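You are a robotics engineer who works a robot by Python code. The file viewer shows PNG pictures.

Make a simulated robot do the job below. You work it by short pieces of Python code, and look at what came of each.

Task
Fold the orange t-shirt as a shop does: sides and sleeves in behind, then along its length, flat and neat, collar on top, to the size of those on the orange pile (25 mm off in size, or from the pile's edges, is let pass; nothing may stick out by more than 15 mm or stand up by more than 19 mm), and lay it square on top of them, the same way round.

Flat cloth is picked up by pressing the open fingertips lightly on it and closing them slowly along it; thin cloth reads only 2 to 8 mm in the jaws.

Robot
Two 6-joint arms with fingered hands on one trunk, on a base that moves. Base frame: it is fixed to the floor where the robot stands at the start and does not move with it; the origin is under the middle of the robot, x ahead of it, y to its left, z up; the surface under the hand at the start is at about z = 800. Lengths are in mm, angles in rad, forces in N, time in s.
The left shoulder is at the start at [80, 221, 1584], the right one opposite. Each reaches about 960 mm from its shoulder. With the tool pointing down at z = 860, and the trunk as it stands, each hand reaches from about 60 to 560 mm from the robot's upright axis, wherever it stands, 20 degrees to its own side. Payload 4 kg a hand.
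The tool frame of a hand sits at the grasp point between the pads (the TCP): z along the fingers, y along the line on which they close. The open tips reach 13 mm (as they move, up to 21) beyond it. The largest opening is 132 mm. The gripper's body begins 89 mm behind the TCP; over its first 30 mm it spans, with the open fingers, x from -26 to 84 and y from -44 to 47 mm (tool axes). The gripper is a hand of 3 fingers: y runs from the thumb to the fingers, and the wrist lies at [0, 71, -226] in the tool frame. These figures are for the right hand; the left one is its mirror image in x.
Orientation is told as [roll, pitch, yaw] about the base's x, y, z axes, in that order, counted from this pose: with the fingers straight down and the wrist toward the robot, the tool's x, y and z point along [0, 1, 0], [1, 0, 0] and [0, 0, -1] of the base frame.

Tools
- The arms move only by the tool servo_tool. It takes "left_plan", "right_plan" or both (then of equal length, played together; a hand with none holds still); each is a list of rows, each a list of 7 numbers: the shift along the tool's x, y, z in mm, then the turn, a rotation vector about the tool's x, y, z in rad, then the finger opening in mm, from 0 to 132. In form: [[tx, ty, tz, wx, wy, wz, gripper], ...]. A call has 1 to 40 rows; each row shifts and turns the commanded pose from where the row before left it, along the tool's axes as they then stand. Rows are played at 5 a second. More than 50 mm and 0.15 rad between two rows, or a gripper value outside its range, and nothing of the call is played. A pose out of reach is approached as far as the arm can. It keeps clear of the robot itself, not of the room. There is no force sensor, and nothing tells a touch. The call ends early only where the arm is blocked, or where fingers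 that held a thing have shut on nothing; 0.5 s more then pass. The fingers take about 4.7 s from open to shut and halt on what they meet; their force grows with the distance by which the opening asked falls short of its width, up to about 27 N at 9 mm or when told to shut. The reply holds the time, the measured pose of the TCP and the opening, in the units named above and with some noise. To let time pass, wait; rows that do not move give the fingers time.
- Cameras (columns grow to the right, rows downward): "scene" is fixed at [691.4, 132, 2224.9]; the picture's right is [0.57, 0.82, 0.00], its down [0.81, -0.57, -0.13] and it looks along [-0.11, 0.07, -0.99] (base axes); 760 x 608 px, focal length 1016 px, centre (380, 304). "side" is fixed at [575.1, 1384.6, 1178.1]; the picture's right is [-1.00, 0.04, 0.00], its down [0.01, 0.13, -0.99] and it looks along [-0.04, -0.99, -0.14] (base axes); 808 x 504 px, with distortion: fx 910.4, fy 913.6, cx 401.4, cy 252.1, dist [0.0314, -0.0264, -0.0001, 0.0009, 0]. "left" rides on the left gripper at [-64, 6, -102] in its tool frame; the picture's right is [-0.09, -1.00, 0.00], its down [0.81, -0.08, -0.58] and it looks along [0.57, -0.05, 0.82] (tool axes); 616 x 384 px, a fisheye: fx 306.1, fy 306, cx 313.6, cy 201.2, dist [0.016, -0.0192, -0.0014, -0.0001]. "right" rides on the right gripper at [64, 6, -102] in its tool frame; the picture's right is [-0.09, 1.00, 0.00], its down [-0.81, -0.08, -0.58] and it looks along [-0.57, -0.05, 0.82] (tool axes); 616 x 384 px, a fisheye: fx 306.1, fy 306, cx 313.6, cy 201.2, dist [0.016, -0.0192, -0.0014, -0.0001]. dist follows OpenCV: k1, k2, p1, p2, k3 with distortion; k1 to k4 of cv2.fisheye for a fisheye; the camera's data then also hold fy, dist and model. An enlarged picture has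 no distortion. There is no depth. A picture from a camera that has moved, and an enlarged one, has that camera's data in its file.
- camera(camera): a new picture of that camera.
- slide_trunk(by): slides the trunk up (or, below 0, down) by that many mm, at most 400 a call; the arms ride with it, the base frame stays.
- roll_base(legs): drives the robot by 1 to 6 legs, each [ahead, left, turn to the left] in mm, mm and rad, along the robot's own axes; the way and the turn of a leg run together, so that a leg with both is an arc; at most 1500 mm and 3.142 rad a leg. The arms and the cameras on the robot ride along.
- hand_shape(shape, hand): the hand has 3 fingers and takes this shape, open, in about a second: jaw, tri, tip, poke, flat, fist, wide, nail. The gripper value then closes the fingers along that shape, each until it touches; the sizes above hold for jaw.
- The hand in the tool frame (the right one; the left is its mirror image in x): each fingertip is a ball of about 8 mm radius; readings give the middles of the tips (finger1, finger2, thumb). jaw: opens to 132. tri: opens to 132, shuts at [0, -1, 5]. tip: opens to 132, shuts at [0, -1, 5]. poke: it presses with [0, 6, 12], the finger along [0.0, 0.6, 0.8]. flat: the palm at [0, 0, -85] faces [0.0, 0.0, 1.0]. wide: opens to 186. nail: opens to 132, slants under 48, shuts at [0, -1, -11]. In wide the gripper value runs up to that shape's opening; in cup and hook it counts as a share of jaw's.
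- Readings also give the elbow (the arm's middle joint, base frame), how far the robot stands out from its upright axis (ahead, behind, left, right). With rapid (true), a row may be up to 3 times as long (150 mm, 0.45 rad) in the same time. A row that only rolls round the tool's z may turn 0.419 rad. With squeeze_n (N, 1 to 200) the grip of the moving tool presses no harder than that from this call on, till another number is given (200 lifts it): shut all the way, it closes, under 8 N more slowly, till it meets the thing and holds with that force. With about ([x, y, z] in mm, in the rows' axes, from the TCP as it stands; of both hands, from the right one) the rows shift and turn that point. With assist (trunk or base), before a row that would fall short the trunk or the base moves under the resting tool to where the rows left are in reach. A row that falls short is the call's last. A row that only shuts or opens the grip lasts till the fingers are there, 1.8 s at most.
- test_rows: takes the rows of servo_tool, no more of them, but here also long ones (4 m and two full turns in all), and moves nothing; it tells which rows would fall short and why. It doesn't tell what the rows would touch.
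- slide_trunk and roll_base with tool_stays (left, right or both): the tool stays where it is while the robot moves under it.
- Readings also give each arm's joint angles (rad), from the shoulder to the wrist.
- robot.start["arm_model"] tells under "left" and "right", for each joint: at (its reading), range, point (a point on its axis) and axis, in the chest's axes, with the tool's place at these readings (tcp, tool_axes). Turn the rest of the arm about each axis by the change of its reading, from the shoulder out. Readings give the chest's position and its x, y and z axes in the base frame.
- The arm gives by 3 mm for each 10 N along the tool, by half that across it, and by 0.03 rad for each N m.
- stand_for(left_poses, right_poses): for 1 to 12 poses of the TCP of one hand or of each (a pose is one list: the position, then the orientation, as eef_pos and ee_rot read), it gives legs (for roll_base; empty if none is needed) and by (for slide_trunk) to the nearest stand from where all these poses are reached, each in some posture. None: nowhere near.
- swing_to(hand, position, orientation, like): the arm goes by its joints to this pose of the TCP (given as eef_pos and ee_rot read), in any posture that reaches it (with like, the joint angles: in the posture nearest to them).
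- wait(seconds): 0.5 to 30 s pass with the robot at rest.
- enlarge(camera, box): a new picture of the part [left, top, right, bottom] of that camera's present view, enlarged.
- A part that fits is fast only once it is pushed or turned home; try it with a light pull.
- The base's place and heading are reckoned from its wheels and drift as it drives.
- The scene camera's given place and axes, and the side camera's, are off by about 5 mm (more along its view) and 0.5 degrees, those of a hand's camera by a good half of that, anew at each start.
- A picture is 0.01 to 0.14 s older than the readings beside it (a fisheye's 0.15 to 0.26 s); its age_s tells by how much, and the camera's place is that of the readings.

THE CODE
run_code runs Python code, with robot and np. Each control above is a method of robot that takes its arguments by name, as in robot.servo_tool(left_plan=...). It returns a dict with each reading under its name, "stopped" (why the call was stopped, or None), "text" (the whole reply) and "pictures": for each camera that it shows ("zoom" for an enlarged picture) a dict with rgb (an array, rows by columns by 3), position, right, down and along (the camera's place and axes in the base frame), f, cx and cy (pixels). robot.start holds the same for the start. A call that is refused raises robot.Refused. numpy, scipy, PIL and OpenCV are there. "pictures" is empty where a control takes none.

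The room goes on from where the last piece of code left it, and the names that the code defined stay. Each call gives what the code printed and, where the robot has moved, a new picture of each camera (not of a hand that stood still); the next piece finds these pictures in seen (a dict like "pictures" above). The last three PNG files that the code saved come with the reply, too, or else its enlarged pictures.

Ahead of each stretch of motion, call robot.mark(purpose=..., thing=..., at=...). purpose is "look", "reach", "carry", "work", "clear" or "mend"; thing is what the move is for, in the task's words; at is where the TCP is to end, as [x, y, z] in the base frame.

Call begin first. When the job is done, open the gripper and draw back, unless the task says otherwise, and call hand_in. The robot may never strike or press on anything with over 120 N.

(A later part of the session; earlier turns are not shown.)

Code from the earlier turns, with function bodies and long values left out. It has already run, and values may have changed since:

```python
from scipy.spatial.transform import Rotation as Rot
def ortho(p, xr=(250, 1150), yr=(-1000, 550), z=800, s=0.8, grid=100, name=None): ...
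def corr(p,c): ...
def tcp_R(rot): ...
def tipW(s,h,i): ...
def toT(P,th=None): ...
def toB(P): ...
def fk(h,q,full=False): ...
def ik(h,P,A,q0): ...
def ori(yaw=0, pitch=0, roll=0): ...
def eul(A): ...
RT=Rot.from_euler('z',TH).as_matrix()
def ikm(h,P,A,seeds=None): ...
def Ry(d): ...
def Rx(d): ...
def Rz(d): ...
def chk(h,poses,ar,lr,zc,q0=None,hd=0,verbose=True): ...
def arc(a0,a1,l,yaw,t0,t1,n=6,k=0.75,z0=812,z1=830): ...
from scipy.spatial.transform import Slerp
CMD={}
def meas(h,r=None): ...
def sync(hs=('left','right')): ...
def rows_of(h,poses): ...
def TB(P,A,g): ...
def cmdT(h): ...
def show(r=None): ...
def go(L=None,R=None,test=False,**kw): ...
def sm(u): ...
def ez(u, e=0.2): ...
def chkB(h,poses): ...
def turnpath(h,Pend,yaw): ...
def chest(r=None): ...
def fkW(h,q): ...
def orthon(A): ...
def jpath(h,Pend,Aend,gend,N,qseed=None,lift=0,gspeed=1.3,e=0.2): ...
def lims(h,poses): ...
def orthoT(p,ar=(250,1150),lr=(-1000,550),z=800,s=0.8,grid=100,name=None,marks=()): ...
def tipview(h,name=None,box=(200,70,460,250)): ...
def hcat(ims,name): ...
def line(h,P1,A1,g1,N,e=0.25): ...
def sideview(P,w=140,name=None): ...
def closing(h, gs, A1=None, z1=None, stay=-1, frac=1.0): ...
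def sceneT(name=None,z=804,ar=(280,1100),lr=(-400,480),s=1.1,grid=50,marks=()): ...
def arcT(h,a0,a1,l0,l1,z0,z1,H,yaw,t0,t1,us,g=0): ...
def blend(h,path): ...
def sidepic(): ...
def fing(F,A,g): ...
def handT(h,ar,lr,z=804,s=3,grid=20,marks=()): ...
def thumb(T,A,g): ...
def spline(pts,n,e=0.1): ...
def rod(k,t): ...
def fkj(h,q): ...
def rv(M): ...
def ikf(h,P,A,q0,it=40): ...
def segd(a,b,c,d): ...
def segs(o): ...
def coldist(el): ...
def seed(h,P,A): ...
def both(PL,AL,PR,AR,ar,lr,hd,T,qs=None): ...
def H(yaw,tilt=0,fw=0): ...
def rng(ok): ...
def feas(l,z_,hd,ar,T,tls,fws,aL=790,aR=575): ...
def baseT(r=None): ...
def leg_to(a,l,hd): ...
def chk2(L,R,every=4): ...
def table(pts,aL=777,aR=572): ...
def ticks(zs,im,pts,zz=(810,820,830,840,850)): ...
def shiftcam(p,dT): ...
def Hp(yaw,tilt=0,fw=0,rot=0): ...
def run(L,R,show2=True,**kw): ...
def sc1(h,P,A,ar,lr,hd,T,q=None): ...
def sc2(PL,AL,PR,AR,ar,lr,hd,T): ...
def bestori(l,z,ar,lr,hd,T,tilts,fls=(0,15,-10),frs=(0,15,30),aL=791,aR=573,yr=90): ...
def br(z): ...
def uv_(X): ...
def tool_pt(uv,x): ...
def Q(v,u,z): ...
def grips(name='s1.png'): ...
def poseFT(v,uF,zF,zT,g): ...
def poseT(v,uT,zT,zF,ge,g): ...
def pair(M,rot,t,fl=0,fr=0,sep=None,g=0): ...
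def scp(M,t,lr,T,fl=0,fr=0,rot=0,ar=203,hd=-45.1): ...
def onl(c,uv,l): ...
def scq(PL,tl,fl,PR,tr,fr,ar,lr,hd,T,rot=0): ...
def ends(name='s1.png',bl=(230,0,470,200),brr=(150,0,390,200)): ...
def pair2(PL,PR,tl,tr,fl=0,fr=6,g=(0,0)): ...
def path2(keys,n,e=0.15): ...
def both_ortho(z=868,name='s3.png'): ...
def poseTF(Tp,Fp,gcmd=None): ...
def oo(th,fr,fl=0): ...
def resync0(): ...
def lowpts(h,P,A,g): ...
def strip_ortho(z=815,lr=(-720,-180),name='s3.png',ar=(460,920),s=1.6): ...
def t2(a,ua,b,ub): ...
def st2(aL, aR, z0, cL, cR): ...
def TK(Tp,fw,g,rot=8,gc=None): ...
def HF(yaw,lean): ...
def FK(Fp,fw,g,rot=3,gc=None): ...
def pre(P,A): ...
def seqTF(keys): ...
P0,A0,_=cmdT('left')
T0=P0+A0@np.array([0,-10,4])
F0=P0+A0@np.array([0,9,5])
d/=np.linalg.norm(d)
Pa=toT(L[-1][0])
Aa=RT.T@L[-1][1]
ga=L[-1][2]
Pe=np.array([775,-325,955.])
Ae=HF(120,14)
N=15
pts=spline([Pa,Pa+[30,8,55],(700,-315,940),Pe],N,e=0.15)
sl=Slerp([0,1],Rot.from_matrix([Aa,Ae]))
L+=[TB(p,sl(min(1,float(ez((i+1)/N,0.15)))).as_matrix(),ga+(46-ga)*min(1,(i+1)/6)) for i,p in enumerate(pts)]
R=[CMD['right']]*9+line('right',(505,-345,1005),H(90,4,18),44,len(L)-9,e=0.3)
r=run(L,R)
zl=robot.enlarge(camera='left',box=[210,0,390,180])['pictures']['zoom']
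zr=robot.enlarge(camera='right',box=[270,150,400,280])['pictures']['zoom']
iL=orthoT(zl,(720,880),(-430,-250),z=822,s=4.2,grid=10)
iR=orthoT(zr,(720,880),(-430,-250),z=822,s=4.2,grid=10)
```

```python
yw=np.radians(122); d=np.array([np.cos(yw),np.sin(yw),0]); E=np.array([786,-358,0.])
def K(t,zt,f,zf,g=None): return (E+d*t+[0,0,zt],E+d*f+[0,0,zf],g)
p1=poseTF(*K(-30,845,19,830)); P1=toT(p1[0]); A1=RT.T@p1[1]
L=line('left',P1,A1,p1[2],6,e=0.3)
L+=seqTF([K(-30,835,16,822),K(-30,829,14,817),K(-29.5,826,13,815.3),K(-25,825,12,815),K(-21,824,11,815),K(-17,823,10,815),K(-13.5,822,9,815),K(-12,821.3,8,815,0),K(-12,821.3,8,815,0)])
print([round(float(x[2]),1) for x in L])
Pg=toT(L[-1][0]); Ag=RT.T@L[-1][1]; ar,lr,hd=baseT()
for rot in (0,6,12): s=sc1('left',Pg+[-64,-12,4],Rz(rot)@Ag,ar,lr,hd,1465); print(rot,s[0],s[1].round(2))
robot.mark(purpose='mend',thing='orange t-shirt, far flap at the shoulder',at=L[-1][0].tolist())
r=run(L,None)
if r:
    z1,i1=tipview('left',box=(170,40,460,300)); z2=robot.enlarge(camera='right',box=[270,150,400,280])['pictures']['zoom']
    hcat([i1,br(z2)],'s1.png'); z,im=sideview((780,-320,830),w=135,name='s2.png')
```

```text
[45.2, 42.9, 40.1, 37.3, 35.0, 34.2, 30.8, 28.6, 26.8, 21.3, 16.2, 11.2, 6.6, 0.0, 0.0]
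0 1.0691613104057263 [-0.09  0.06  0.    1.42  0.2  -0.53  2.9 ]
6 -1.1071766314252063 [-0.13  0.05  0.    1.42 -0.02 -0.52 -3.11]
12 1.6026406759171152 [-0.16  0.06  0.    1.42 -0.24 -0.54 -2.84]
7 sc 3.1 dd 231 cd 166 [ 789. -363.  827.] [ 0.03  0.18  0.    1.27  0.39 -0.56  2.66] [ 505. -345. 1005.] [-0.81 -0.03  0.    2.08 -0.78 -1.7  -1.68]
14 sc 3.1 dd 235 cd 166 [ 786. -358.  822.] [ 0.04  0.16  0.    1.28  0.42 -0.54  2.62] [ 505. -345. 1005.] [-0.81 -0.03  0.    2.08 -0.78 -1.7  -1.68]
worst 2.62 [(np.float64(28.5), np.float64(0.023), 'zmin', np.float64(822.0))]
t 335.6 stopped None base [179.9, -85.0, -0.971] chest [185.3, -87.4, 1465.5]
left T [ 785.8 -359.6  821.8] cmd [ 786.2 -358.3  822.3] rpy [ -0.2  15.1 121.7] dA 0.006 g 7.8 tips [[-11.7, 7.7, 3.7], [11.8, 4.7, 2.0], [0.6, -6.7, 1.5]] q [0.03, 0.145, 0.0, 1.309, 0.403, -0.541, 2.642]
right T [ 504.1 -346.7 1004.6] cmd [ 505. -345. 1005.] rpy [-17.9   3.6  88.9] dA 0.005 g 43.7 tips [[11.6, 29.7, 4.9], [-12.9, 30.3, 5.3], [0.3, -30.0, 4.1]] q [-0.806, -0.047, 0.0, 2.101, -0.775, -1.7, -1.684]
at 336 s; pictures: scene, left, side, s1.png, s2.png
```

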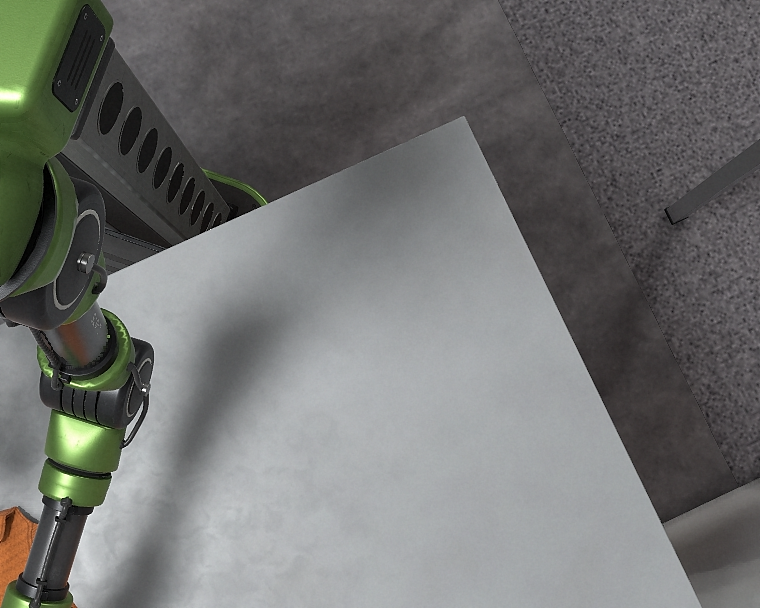

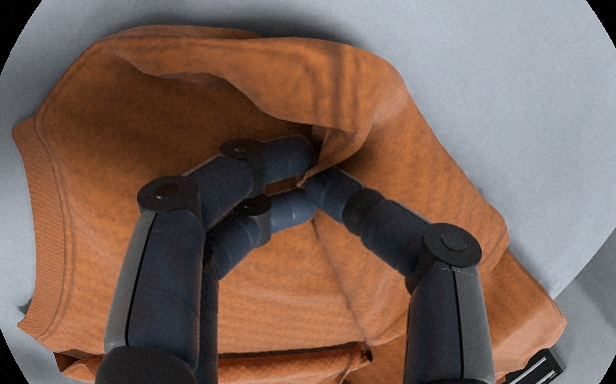

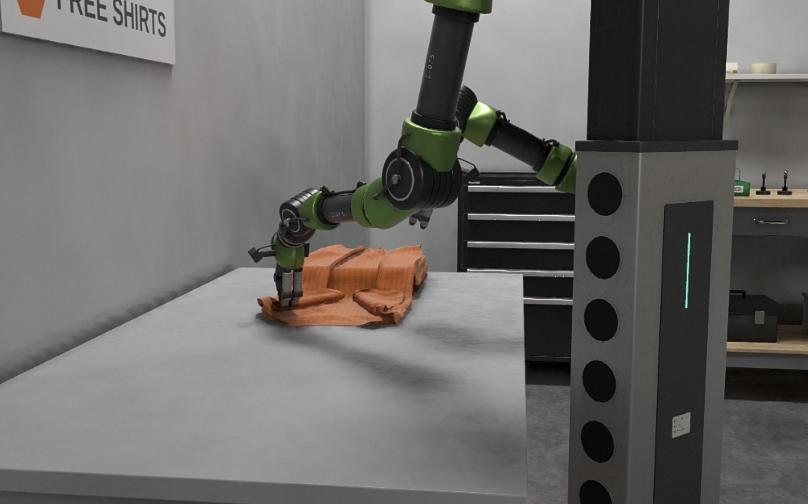

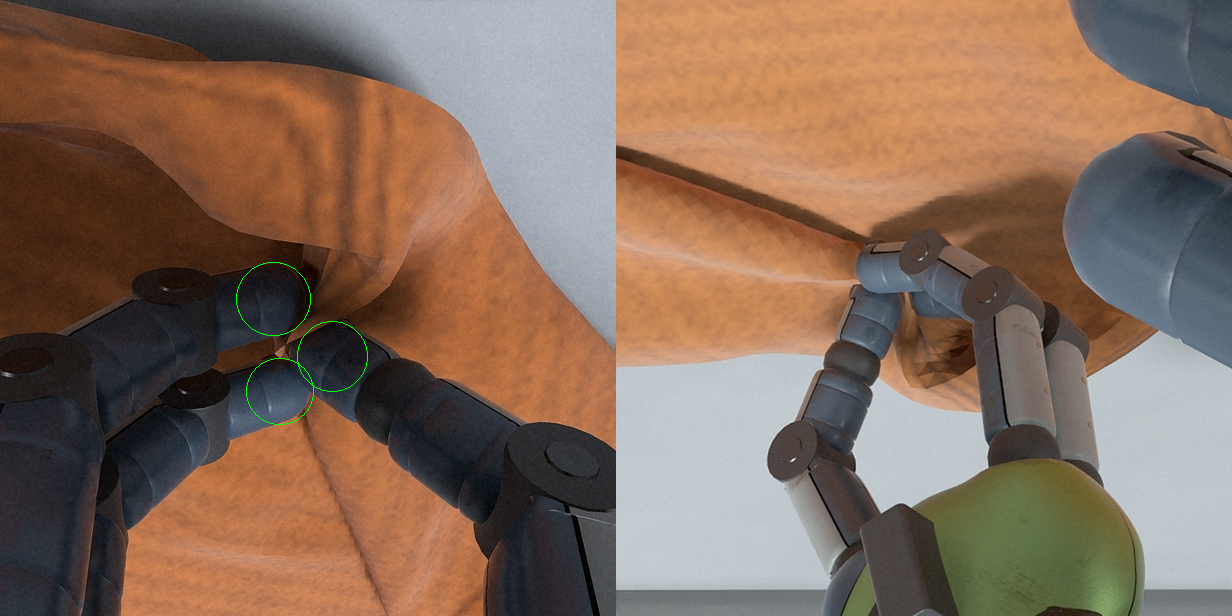

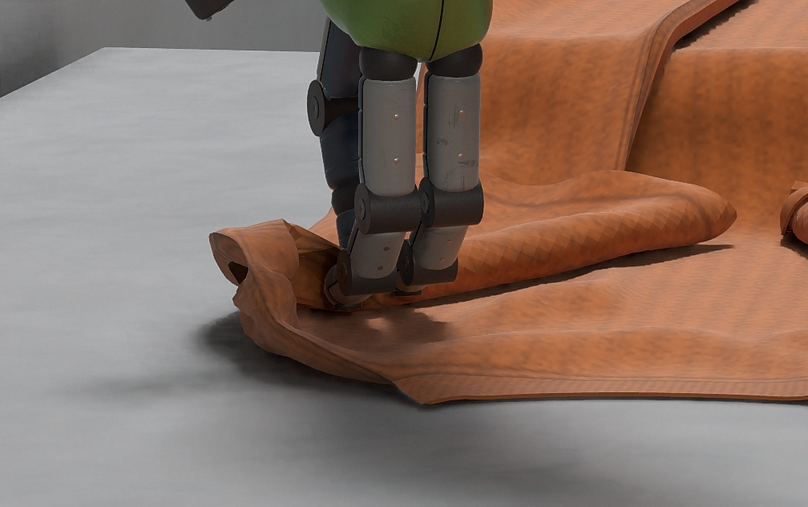

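```python
P0,A0,_=cmdT('left'); N=13; L=[]
for i in range(1,N+1):
    u=float(ez(i/N,0.2)); L.append(TB(P0+np.array([-58*u,-3*u,32*max(0,np.sin(np.pi*u))**0.7+4*u]),Rz(4*u)@Rx(-12*u)@A0,0))
robot.mark(purpose='mend',thing='orange t-shirt, far flap at the shoulder',at=L[-1][0].tolist())
r=run(L,None)
if r:
    z,im=sideview((670,-320,830),w=220,name='s2.png')
    pL,pR=strip_ortho(z=815,lr=(-620,-180),name='s3.png',ar=(460,920),s=1.9)
```

```text
7 sc 2.5 dd 225 cd 166 [ 749. -360.  855.] [ 0.    0.02  0.    1.5   0.42 -0.49  2.75] [ 505. -345. 1005.] [-0.81 -0.03  0.    2.08 -0.78 -1.7  -1.68]
12 sc 3.1 dd 229 cd 166 [ 728. -361.  826.] [-0.03 -0.02  0.    1.43  0.55 -0.32  2.66] [ 505. -345. 1005.] [-0.81 -0.03  0.    2.08 -0.78 -1.7  -1.68]
worst 2.55 [(np.float64(9.8), np.float64(0.021), 'zmin', np.float64(826.0))]
t 338.7 stopped None base [179.9, -85.0, -0.971] chest [185.1, -87.1, 1465.5]
left T [ 727.9 -361.7  825.3] cmd [ 728.2 -361.3  826.3] rpy [  6.8  25.1 128.3] dA 0.004 g 4.8 tips [[-12.8, 8.2, 3.9], [12.3, 3.6, 2.1], [0.6, -6.7, 1.5]] q [-0.038, -0.035, 0.0, 1.449, 0.511, -0.316, 2.7]
right T [ 504.1 -346.7 1004.6] cmd [ 505. -345. 1005.] rpy [-17.9   3.6  88.9] dA 0.005 g 43.7 tips [[11.6, 29.7, 4.9], [-12.9, 30.3, 5.3], [0.3, -30.0, 4.1]] q [-0.806, -0.045, 0.0, 2.101, -0.775, -1.698, -1.684]
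at 339 s; pictures: scene, left, side, s2.png, s3.png
```

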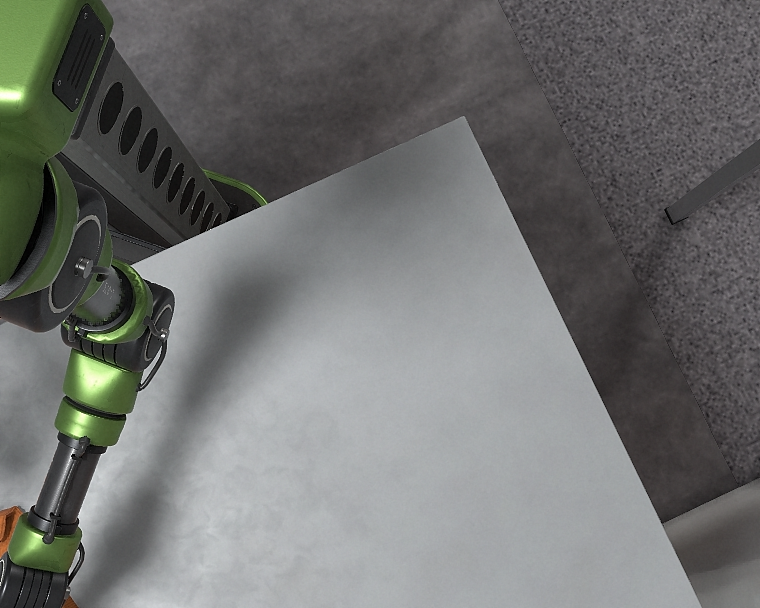

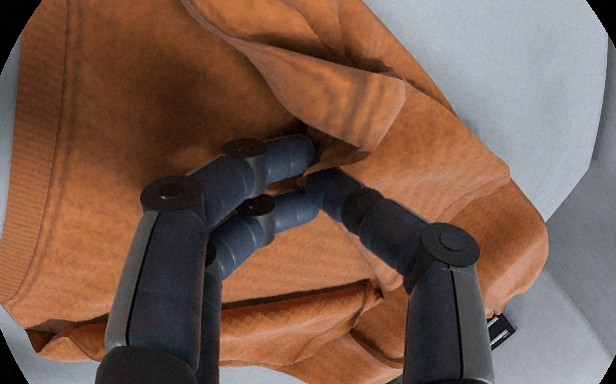

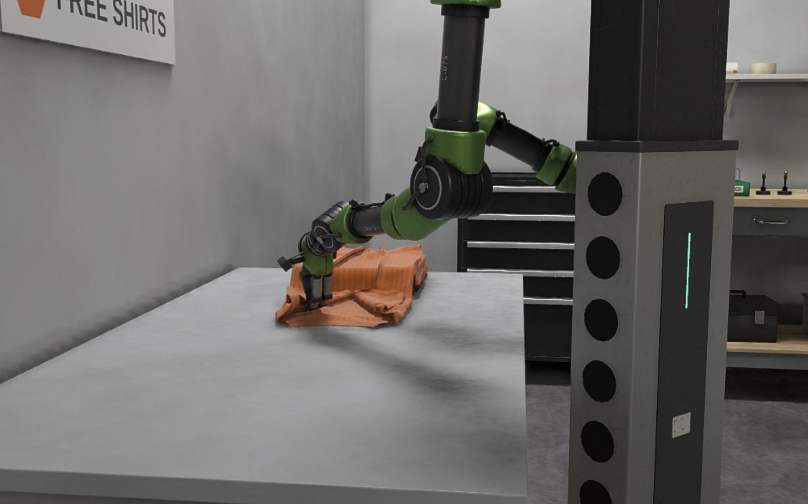

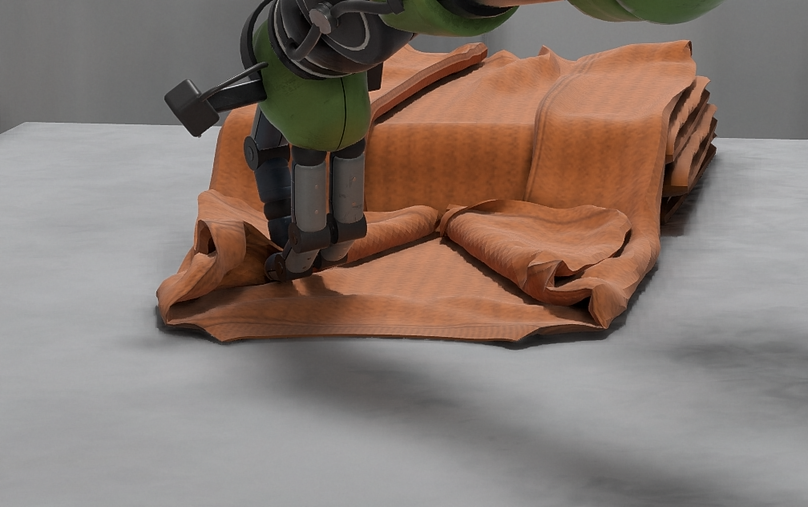

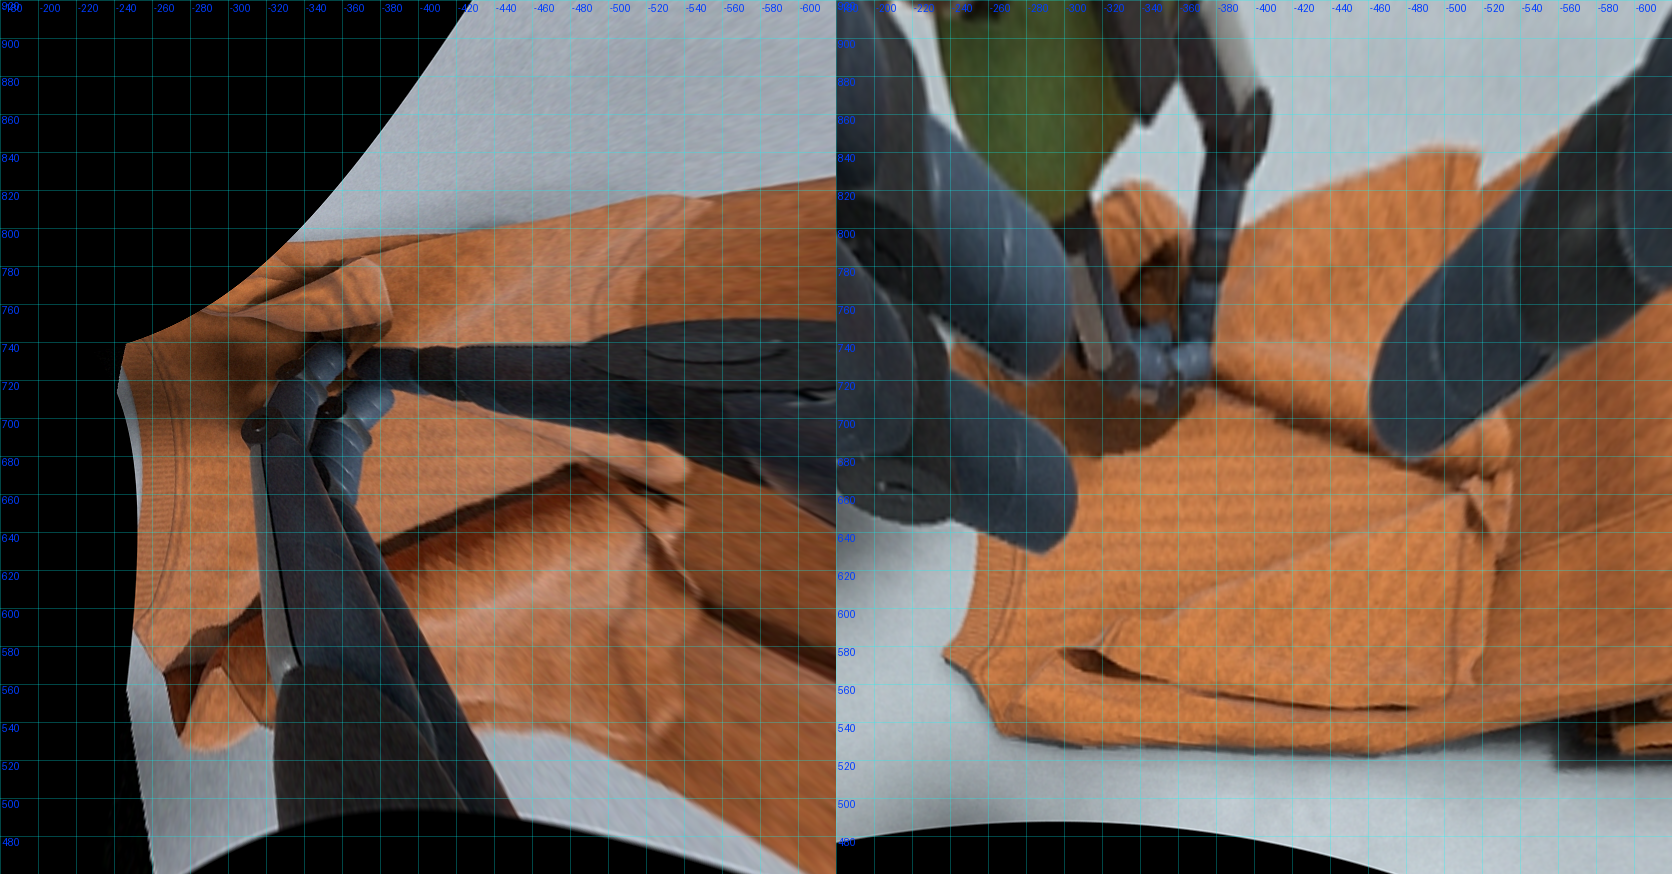

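```python
P0,A0,_=cmdT('left'); T0=P0+A0@np.array([0,-10,4]); F0=P0+A0@np.array([0,9,5]); print(T0.round(1),F0.round(1))
def lean(dl): return Rx(dl)@A0
def TP(Tp,A,g,gc=None): return TB(thumb(Tp,A,g),A,g if gc is None else gc)
d=(F0-T0); d[2]=0; d/=np.linalg.norm(d)
L=[TP(T0+[0,0,-2]-d*1,lean(3),3),TP(T0-d*4+[0,0,-3],lean(7),9),TP(T0-d*8+[0,0,-3],lean(11),15),TP(T0-d*12+[0,0,-2],lean(14),21),TP(T0-d*15+[0,0,0],lean(15),26),TP(T0-d*16+[0,0,10],lean(15),30)]
for p in L: print(toT(p[0]+p[1]@np.array([12,p[2]/2+8,5])).round(),toT(p[0]+p[1]@np.array([-12,p[2]/2+8,5])).round())
Pa=toT(L[-1][0]); Aa=RT.T@L[-1][1]; ga=L[-1][2]
Pe=np.array([772,-255,950.]); Ae=H(90,28,0); N=10
pts=spline([Pa,Pa+[0,8,50],Pe],N,e=0.15); sl=Slerp([0,1],Rot.from_matrix([Aa,Ae]))
L+=[TB(p,sl(min(1,float(ez((i+1)/N,0.15)))).as_matrix(),ga+(44-ga)*min(1,(i+1)/6)) for i,p in enumerate(pts)]
R=[CMD['right']]*6+line('right',(545,-262,950),H(90,22,16),44,len(L)-6,e=0.3)
chk2(L,R,every=3); go(L,R,test=True)
```

```text
[ 734.5 -370.   827. ] [ 724. -357.  818.]
[ 714. -364.  817.] [ 734. -350.  815.]
[ 713. -361.  815.] [ 732. -347.  814.]
[ 712. -359.  814.] [ 731. -345.  814.]
[ 711. -357.  814.] [ 731. -342.  815.]
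[ 710. -355.  816.] [ 730. -341.  817.]
[ 709. -352.  825.] [ 728. -338.  826.]
2 sc -0.1 dd 202 cd 166 [ 730. -363.  823.] [-0.09  0.04  0.    1.42  0.11 -0.48  3.01] [ 505. -345. 1005.] [-0.81 -0.03  0.    2.08 -0.78 -1.7  -1.68]
3 sc -0.6 dd 195 cd 166 [ 730. -363.  824.] [-0.11  0.06  0.    1.41  0.03 -0.54  3.06] [ 505. -345. 1005.] [-0.81 -0.03  0.    2.08 -0.78 -1.7  -1.68]
4 sc -0.7 dd 192 cd 166 [ 731. -364.  826.] [-0.11  0.07  0.    1.41  0.01 -0.56  3.07] [ 505. -345. 1005.] [-0.81 -0.03  0.    2.08 -0.78 -1.7  -1.68]
5 sc -0.7 dd 190 cd 166 [ 730. -363.  835.] [-0.11  0.06  0.    1.45  0.01 -0.59  3.07] [ 505. -345. 1005.] [-0.81 -0.03  0.    2.08 -0.78 -1.7  -1.68]
6 sc -0.1 dd 190 cd 166 [ 730. -362.  843.] [-0.1   0.05  0.    1.48  0.07 -0.6   3.01] [ 506. -343. 1004.] [-0.82 -0.03  0.    2.07 -0.79 -1.7  -1.67]
8 sc 1.2 dd 180 cd 166 [ 730. -356.  882.] [-0.03  0.01  0.    1.62  0.37 -0.7   2.68] [ 514. -327.  993.] [-0.9  -0.01  0.    2.   -0.87 -1.72 -1.6 ]
11 sc -0.2 dd 145 cd 166 [ 744. -319.  923.] [ 0.17 -0.02  0.    1.74  0.8  -0.94  2.22] [ 531. -292.  970.] [-1.05  0.06  0.    1.81 -1.03 -1.78 -1.45]
12 sc -0.8 dd 131 cd 166 [ 752. -301.  933.] [ 0.26 -0.02  0.    1.75  0.91 -1.05  2.09] [ 536. -280.  962.] [-1.1   0.09  0.    1.74 -1.07 -1.81 -1.4 ]
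13 sc -1.1 dd 123 cd 167 [ 760. -281.  941.] [ 0.34 -0.    0.    1.75  1.01 -1.17  1.99] [ 541. -270.  955.] [-1.13  0.12  0.    1.67 -1.11 -1.83 -1.36]
14 sc -1.1 dd 122 cd 168 [ 769. -262.  948.] [ 0.42  0.02  0.    1.73  1.09 -1.28  1.9 ] [ 544. -264.  951.] [-1.15  0.13  0.    1.63 -1.12 -1.84 -1.34]
15 sc -1.2 dd 121 cd 168 [ 772. -255.  950.] [ 0.45  0.02  0.    1.72  1.12 -1.33  1.87] [ 545. -262.  950.] [-1.15  0.14  0.    1.61 -1.13 -1.84 -1.33]
worst -1.17 [(np.float64(23.2), np.float64(0.08), 'zmin', np.float64(823.0)), (np.float64(15.3), np.float64(0.045), 'zmin', np.float64(950.0))]
every row is in reach
left fingertips at the last pose, as now bent (base frame): [[728.0, -384.0, 942.0], [704.0, -382.0, 946.0], [714.0, -393.0, 951.0]]
right fingertips at the last pose, as now bent (base frame): [[487.0, -328.0, 931.0], [510.0, -332.0, 938.0], [482.0, -384.0, 957.0]]
at 339 s; pictures: scene, side
```

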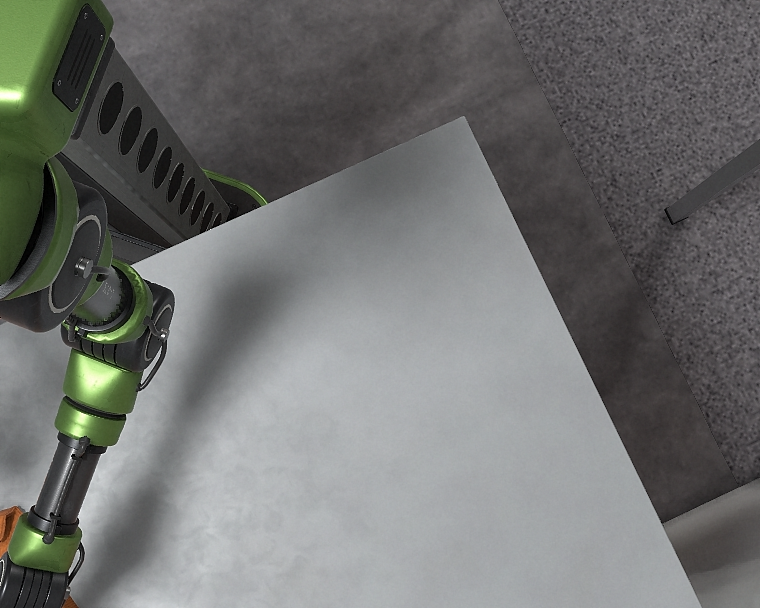

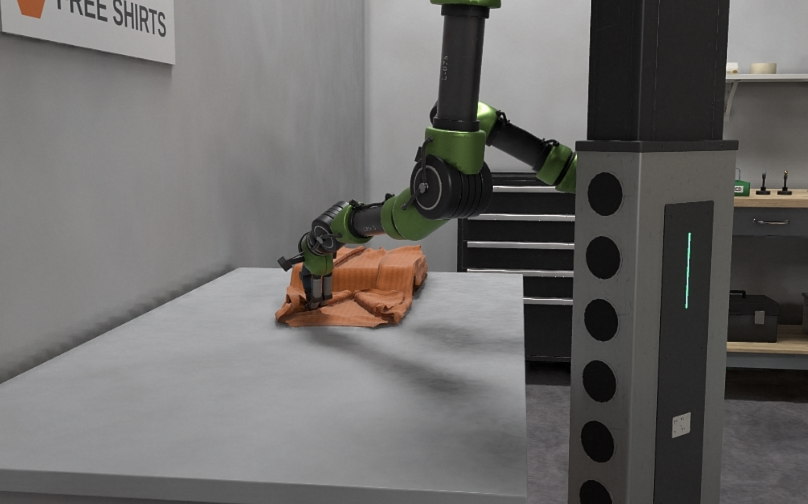

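```python
def lean(dl,rz): return Rz(rz)@Rx(dl)@A0
L=[TP(T0+[0,0,-2]-d*1,lean(3,0),3),TP(T0-d*4+[0,0,-3],lean(7,-3),9),TP(T0-d*8+[0,0,-3],lean(11,-7),15),TP(T0-d*12+[0,0,-2],lean(14,-11),21),TP(T0-d*15+[0,0,0],lean(15,-14),26),TP(T0-d*16+[0,0,10],lean(15,-17),30)]
Pa=toT(L[-1][0]); Aa=RT.T@L[-1][1]; ga=L[-1][2]
Pe=np.array([775,-305,945.]); Ae=H(90,18,0); N=8
pts=spline([Pa,Pa+[0,6,45],Pe],N,e=0.15); sl=Slerp([0,1],Rot.from_matrix([Aa,Ae]))
L+=[TB(p,sl(min(1,float(ez((i+1)/N,0.15)))).as_matrix(),ga+(44-ga)*min(1,(i+1)/6)) for i,p in enumerate(pts)]
robot.mark(purpose='clear',thing='orange t-shirt, far flap at the shoulder',at=L[-1][0].tolist())
r=run(L,None)
if r:
    z,im=sideview((670,-320,830),w=200,name='s2.png')
    pL,pR=strip_ortho(z=815,lr=(-620,-180),name='s3.png',ar=(460,920),s=1.9)
```

```text
7 sc 3.0 dd 225 cd 166 [ 735. -357.  864.] [ 0.02  0.07  0.    1.52  0.59 -0.81  2.35] [ 505. -345. 1005.] [-0.81 -0.03  0.    2.08 -0.78 -1.7  -1.68]
13 sc 3.1 dd 269 cd 166 [ 775. -305.  945.] [ 0.27  0.13  0.    1.66  0.88 -1.27  2.06] [ 505. -345. 1005.] [-0.81 -0.03  0.    2.08 -0.78 -1.7  -1.68]
worst 2.1 [(np.float64(21.0), np.float64(0.099), 'zmin', np.float64(823.0))]
t 341.9 stopped None base [179.9, -85.0, -0.971] chest [185.7, -87.1, 1465.5]
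left T [ 774.9 -305.3  944.7] cmd [ 775. -305.  945.] rpy [-0.1 17.9 89.9] dA 0.003 g 42.5 tips [[-11.8, 30.1, 6.3], [12.5, 29.3, 5.9], [0.1, -30.6, 4.2]] q [0.265, 0.112, 0.0, 1.691, 0.871, -1.271, 2.065]
right T [ 504.5 -346.4 1004.6] cmd [ 505. -345. 1005.] rpy [-17.9   3.6  88.9] dA 0.005 g 43.7 tips [[11.6, 29.7, 4.9], [-12.9, 30.3, 5.3], [0.3, -30.0, 4.1]] q [-0.806, -0.047, 0.0, 2.101, -0.775, -1.698, -1.684]
at 342 s; pictures: scene, left, side, s2.png, s3.png
```

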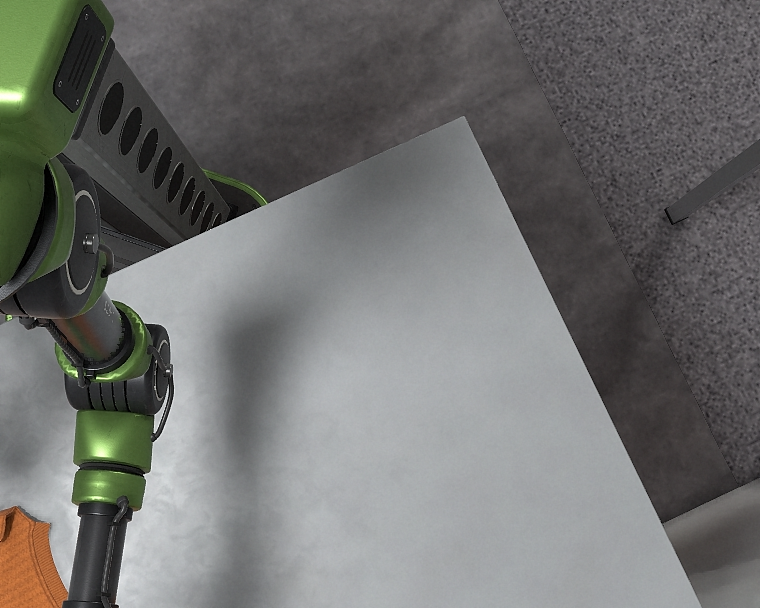

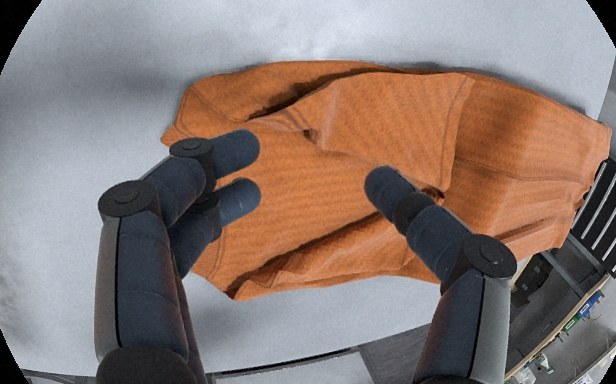

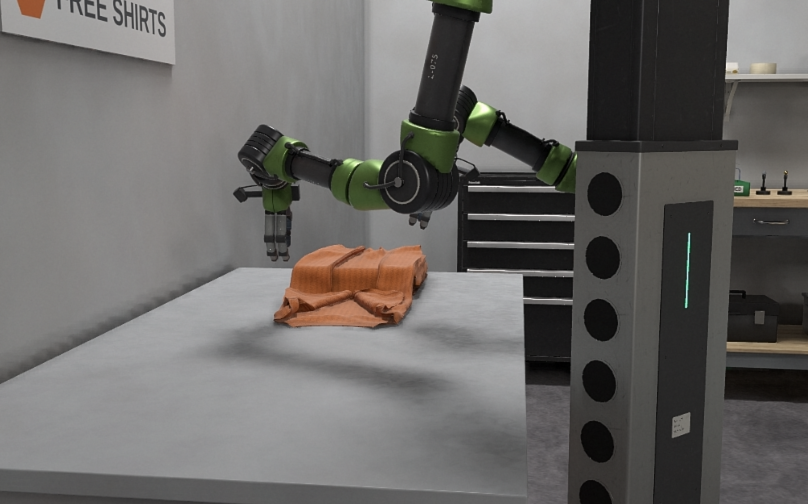

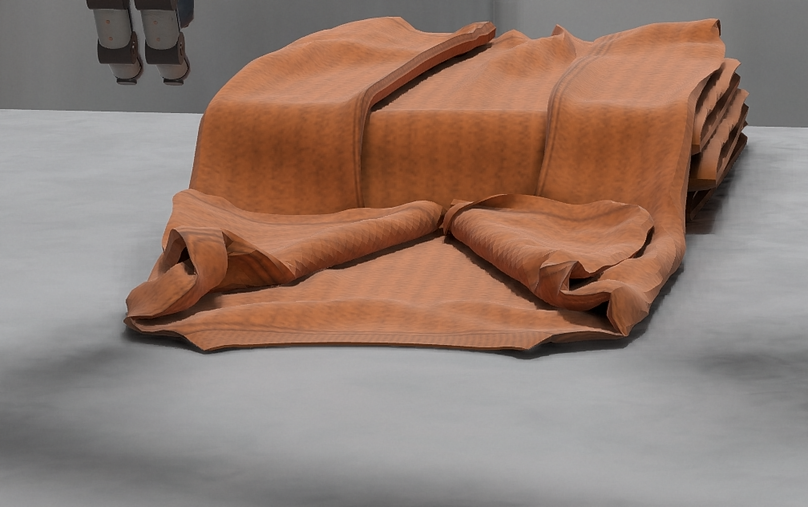

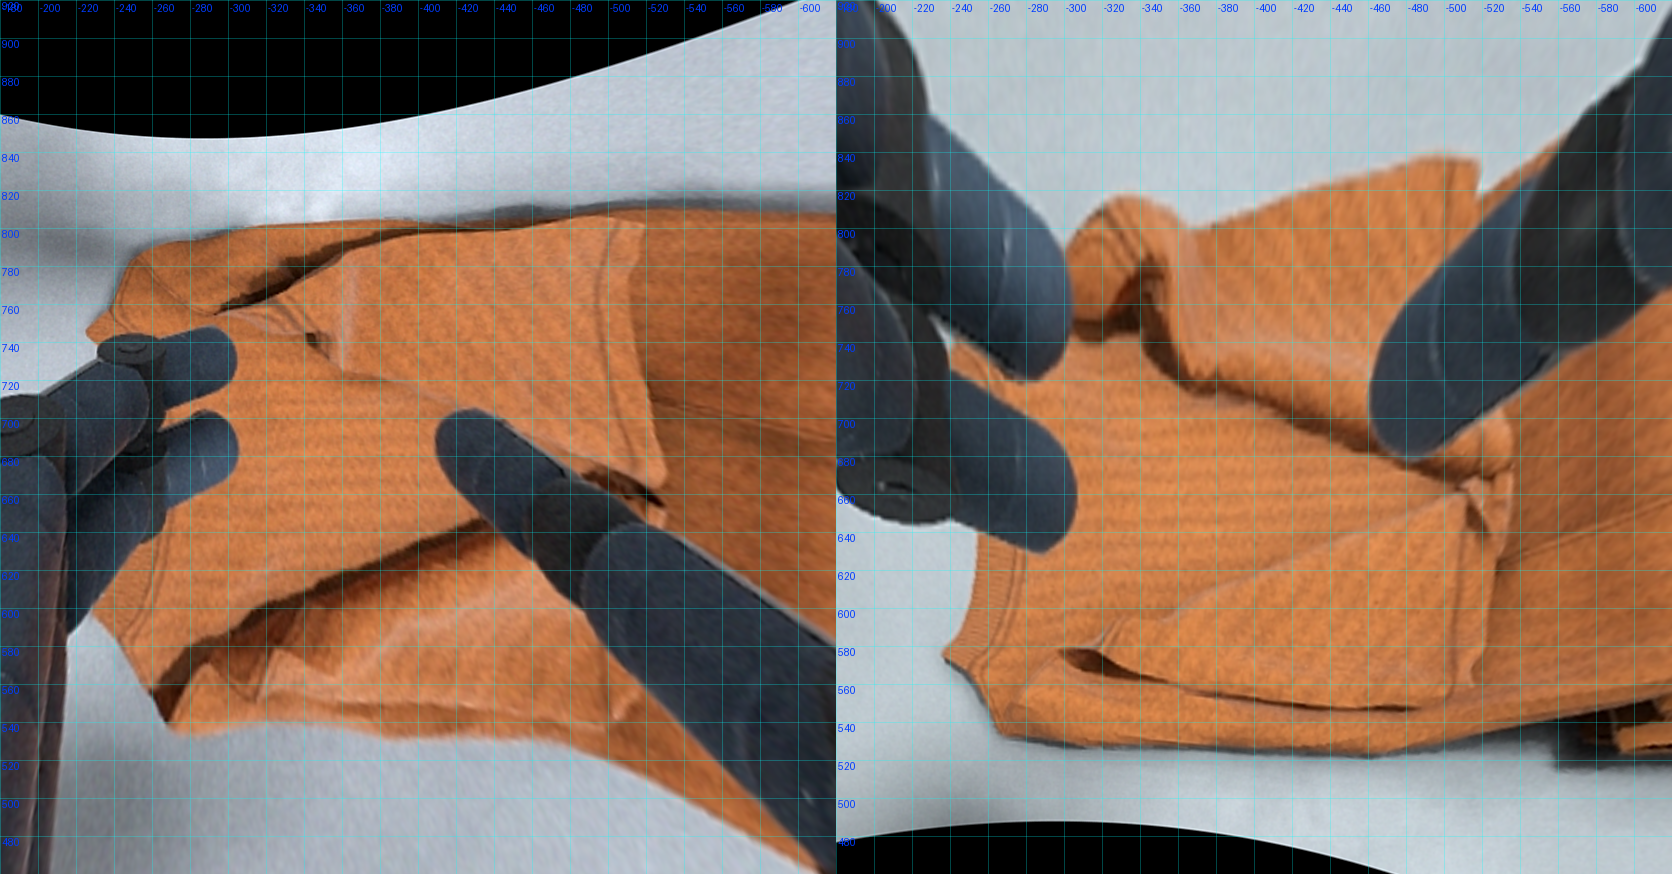

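```python
import time; t0=time.time()
def ev(l_,z_,t_,fl,fr,ar,lr,hd,T): 
    s=scq((778,l_,z_),t_,fl,(547,l_,z_),t_,fr,ar,lr,hd,T); return (round(float(s[1]),1),round(float(s[2]),1),int(s[3]))
first=[(-283,822,42),(-290,900,45),(-330,1020,45),(-400,1100,30),(-480,1150,20)]
for T_ in (1465,1520):
    print('first',T_,[ev(*k,0,6,192,-52,-45.5,T_) for k in first])
second=[(-670,1148,0),(-740,1070,-8),(-810,985,-18),(-878,885,-35)]
for (lr,hd) in ((-430,-45),(-470,-45),(-420,-58),(-460,-58),(-420,-68)):
    for T_ in (1465,1420):
        print((lr,hd,T_),[ev(*k,0,8,196,lr,hd,T_) for k in second])
print(time.time()-t0)
```

```text
first 1465 [(7.9, 1.9, 131), (7.7, 0.9, 96), (8.2, 1.2, 101), (6.8, 2.2, 167), (4.8, 2.3, 198)]
first 1520 [(4.4, -9.0, 0), (7.7, 1.4, 123), (8.5, 1.4, 99), (8.1, 2.6, 156), (5.7, 3.1, 190)]
(-430, -45, 1465) [(1.2, -1.6, 192), (3.1, 0.4, 196), (5.1, 2.9, 209), (-9.0, 5.6, 0)]
(-430, -45, 1420) [(0.3, -2.3, 199), (2.1, -0.6, 200), (4.5, 1.7, 210), (-9.0, 4.3, 0)]
(-470, -45, 1465) [(0.6, -2.0, 185), (2.5, -0.0, 189), (4.8, 2.5, 202), (-9.0, 5.3, 0)]
(-470, -45, 1420) [(-0.3, -2.6, 191), (1.5, -1.0, 193), (3.7, 1.3, 203), (-9.0, 4.0, 0)]
(-420, -58, 1465) [(0.5, -0.7, 187), (2.4, 1.2, 193), (4.7, 3.6, 206), (-9.0, 6.3, 0)]
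(-420, -58, 1420) [(-0.4, -1.4, 187), (1.4, 0.2, 197), (3.6, 2.5, 207), (-9.0, 5.5, 0)]
(-460, -58, 1465) [(0.0, -1.1, 162), (1.9, 0.8, 185), (4.0, 3.2, 199), (-9.0, 6.3, 0)]
(-460, -58, 1420) [(-0.9, -1.8, 163), (0.8, -0.2, 190), (2.9, 2.1, 199), (1.9, 4.9, 224)]
(-420, -68, 1465) [(-0.0, -0.1, 158), (1.8, 1.8, 186), (4.0, 4.3, 200), (-9.0, 1.8, 0)]
(-420, -68, 1420) [(-1.0, -0.8, 157), (0.8, 0.9, 191), (2.9, 3.2, 200), (2.6, 5.0, 224)]
0.476330041885376
at 342 s; pictures: none, as the robot has not moved
```

```python
res=[]
for ar_ in (185,200):
  for lr in (-420,-450,-480):
    for hd in (-55,-62,-70):
      for T_ in (1465,1440):
        def best(l_,z_,ts,frs,fls=(0,)):
            b=(-99,)
            for t_ in ts:
                for fr in frs:
                    for fl in fls:
                        s=scq((778,l_,z_),t_,fl,(547,l_,z_),t_,fr,ar_,lr,hd,T_); v=min(s[1],s[2],(s[3]-120)/20)
                        if v>b[0]: b=(round(float(v),1),t_,fl,fr)
            return b
        a=best(-670,1140,(10,20),(12,22),(0,10)); b=best(-882,882,(-33,),(4,),(0,8)); c=best(-925,885,(-33,),(4,),(0,8))
        res.append((min(a[0],b[0]),ar_,lr,hd,T_,a,b,c))
res.sort(key=lambda x:-x[0])
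for x in res[:14]: print(x)
for l_,z_,t_ in ((-560,1160,20),(-620,1155,20),(-670,1140,20),(-670,1140,10)): print(l_,ev(l_,z_,t_,0,12,192,-52,-45.5,1465),ev(l_,z_,t_,10,22,192,-52,-45.5,1465))
```

```text
(0.5, 185, -450, -62, 1465, (0.5, 10, 10, 22), (0.8, -33, 8, 4), (-9.0, -33, 0, 4))
(0.5, 200, -450, -62, 1465, (0.5, 10, 10, 22), (2.6, -33, 8, 4), (-9.0, -33, 0, 4))
(0.5, 200, -450, -62, 1440, (0.5, 10, 10, 22), (3.4, -33, 8, 4), (-9.0, -33, 0, 4))
(0.4, 185, -450, -62, 1440, (0.4, 10, 10, 22), (3.3, -33, 8, 4), (-9.0, -33, 0, 4))
(0.4, 200, -420, -70, 1440, (0.4, 10, 10, 22), (1.6, -33, 8, 4), (-9.0, -33, 0, 4))
(0.2, 185, -480, -55, 1465, (0.4, 10, 10, 22), (0.2, -33, 8, 4), (-9.0, -33, 0, 4))
(0.2, 200, -480, -55, 1465, (0.2, 10, 10, 22), (2.4, -33, 8, 4), (-9.0, -33, 0, 4))
(0.1, 185, -480, -55, 1440, (0.1, 10, 0, 22), (3.3, -33, 8, 4), (-9.0, -33, 0, 4))
(-0.1, 200, -480, -55, 1440, (-0.1, 10, 10, 22), (3.3, -33, 8, 4), (-9.0, -33, 0, 4))
(-0.5, 185, -480, -62, 1465, (-0.5, 10, 10, 12), (3.1, -33, 8, 4), (-9.0, -33, 0, 4))
(-0.5, 200, -480, -62, 1465, (-0.5, 10, 10, 12), (3.9, -33, 0, 4), (-0.4, -33, 8, 4))
(-0.6, 185, -480, -62, 1440, (-0.6, 10, 10, 12), (4.2, -33, 0, 4), (2.0, -33, 8, 4))
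(-0.6, 200, -480, -62, 1440, (-0.6, 10, 10, 12), (4.2, -33, 0, 4), (3.2, -33, 8, 4))
(-0.8, 200, -450, -70, 1465, (-0.8, 10, 10, 12), (2.4, -33, 0, 4), (-9.0, -33, 0, 4))
-560 (4.8, 3.8, 219) (5.5, 4.6, 224)
-620 (5.2, 4.7, 223) (5.7, 5.5, 228)
-670 (4.7, 5.7, 226) (6.3, 6.5, 231)
-670 (-9.0, 4.7, 0) (3.8, 5.6, 238)
at 342 s; pictures: none, as the robot has not moved
```

```python
zl=robot.enlarge(camera='left',box=[150,30,330,210])['pictures']['zoom']; zr=robot.enlarge(camera='right',box=[310,10,450,150])['pictures']['zoom']
iL=orthoT(zl,(720,830),(-370,-210),z=813,s=4.8,grid=10); iR=orthoT(zr,(505,615),(-370,-210),z=813,s=4.8,grid=10); hcat([iL,iR],'s3.png')
hcat([br(zl),br(zr)],'s1.png')
sd1,i1=sideview((775,-270,815),w=135); sd2,i2=sideview((560,-270,815),w=135); hcat([i1,i2],'s2.png')
```

```text
at 342 s; pictures: s3.png, s1.png, s2.png
```

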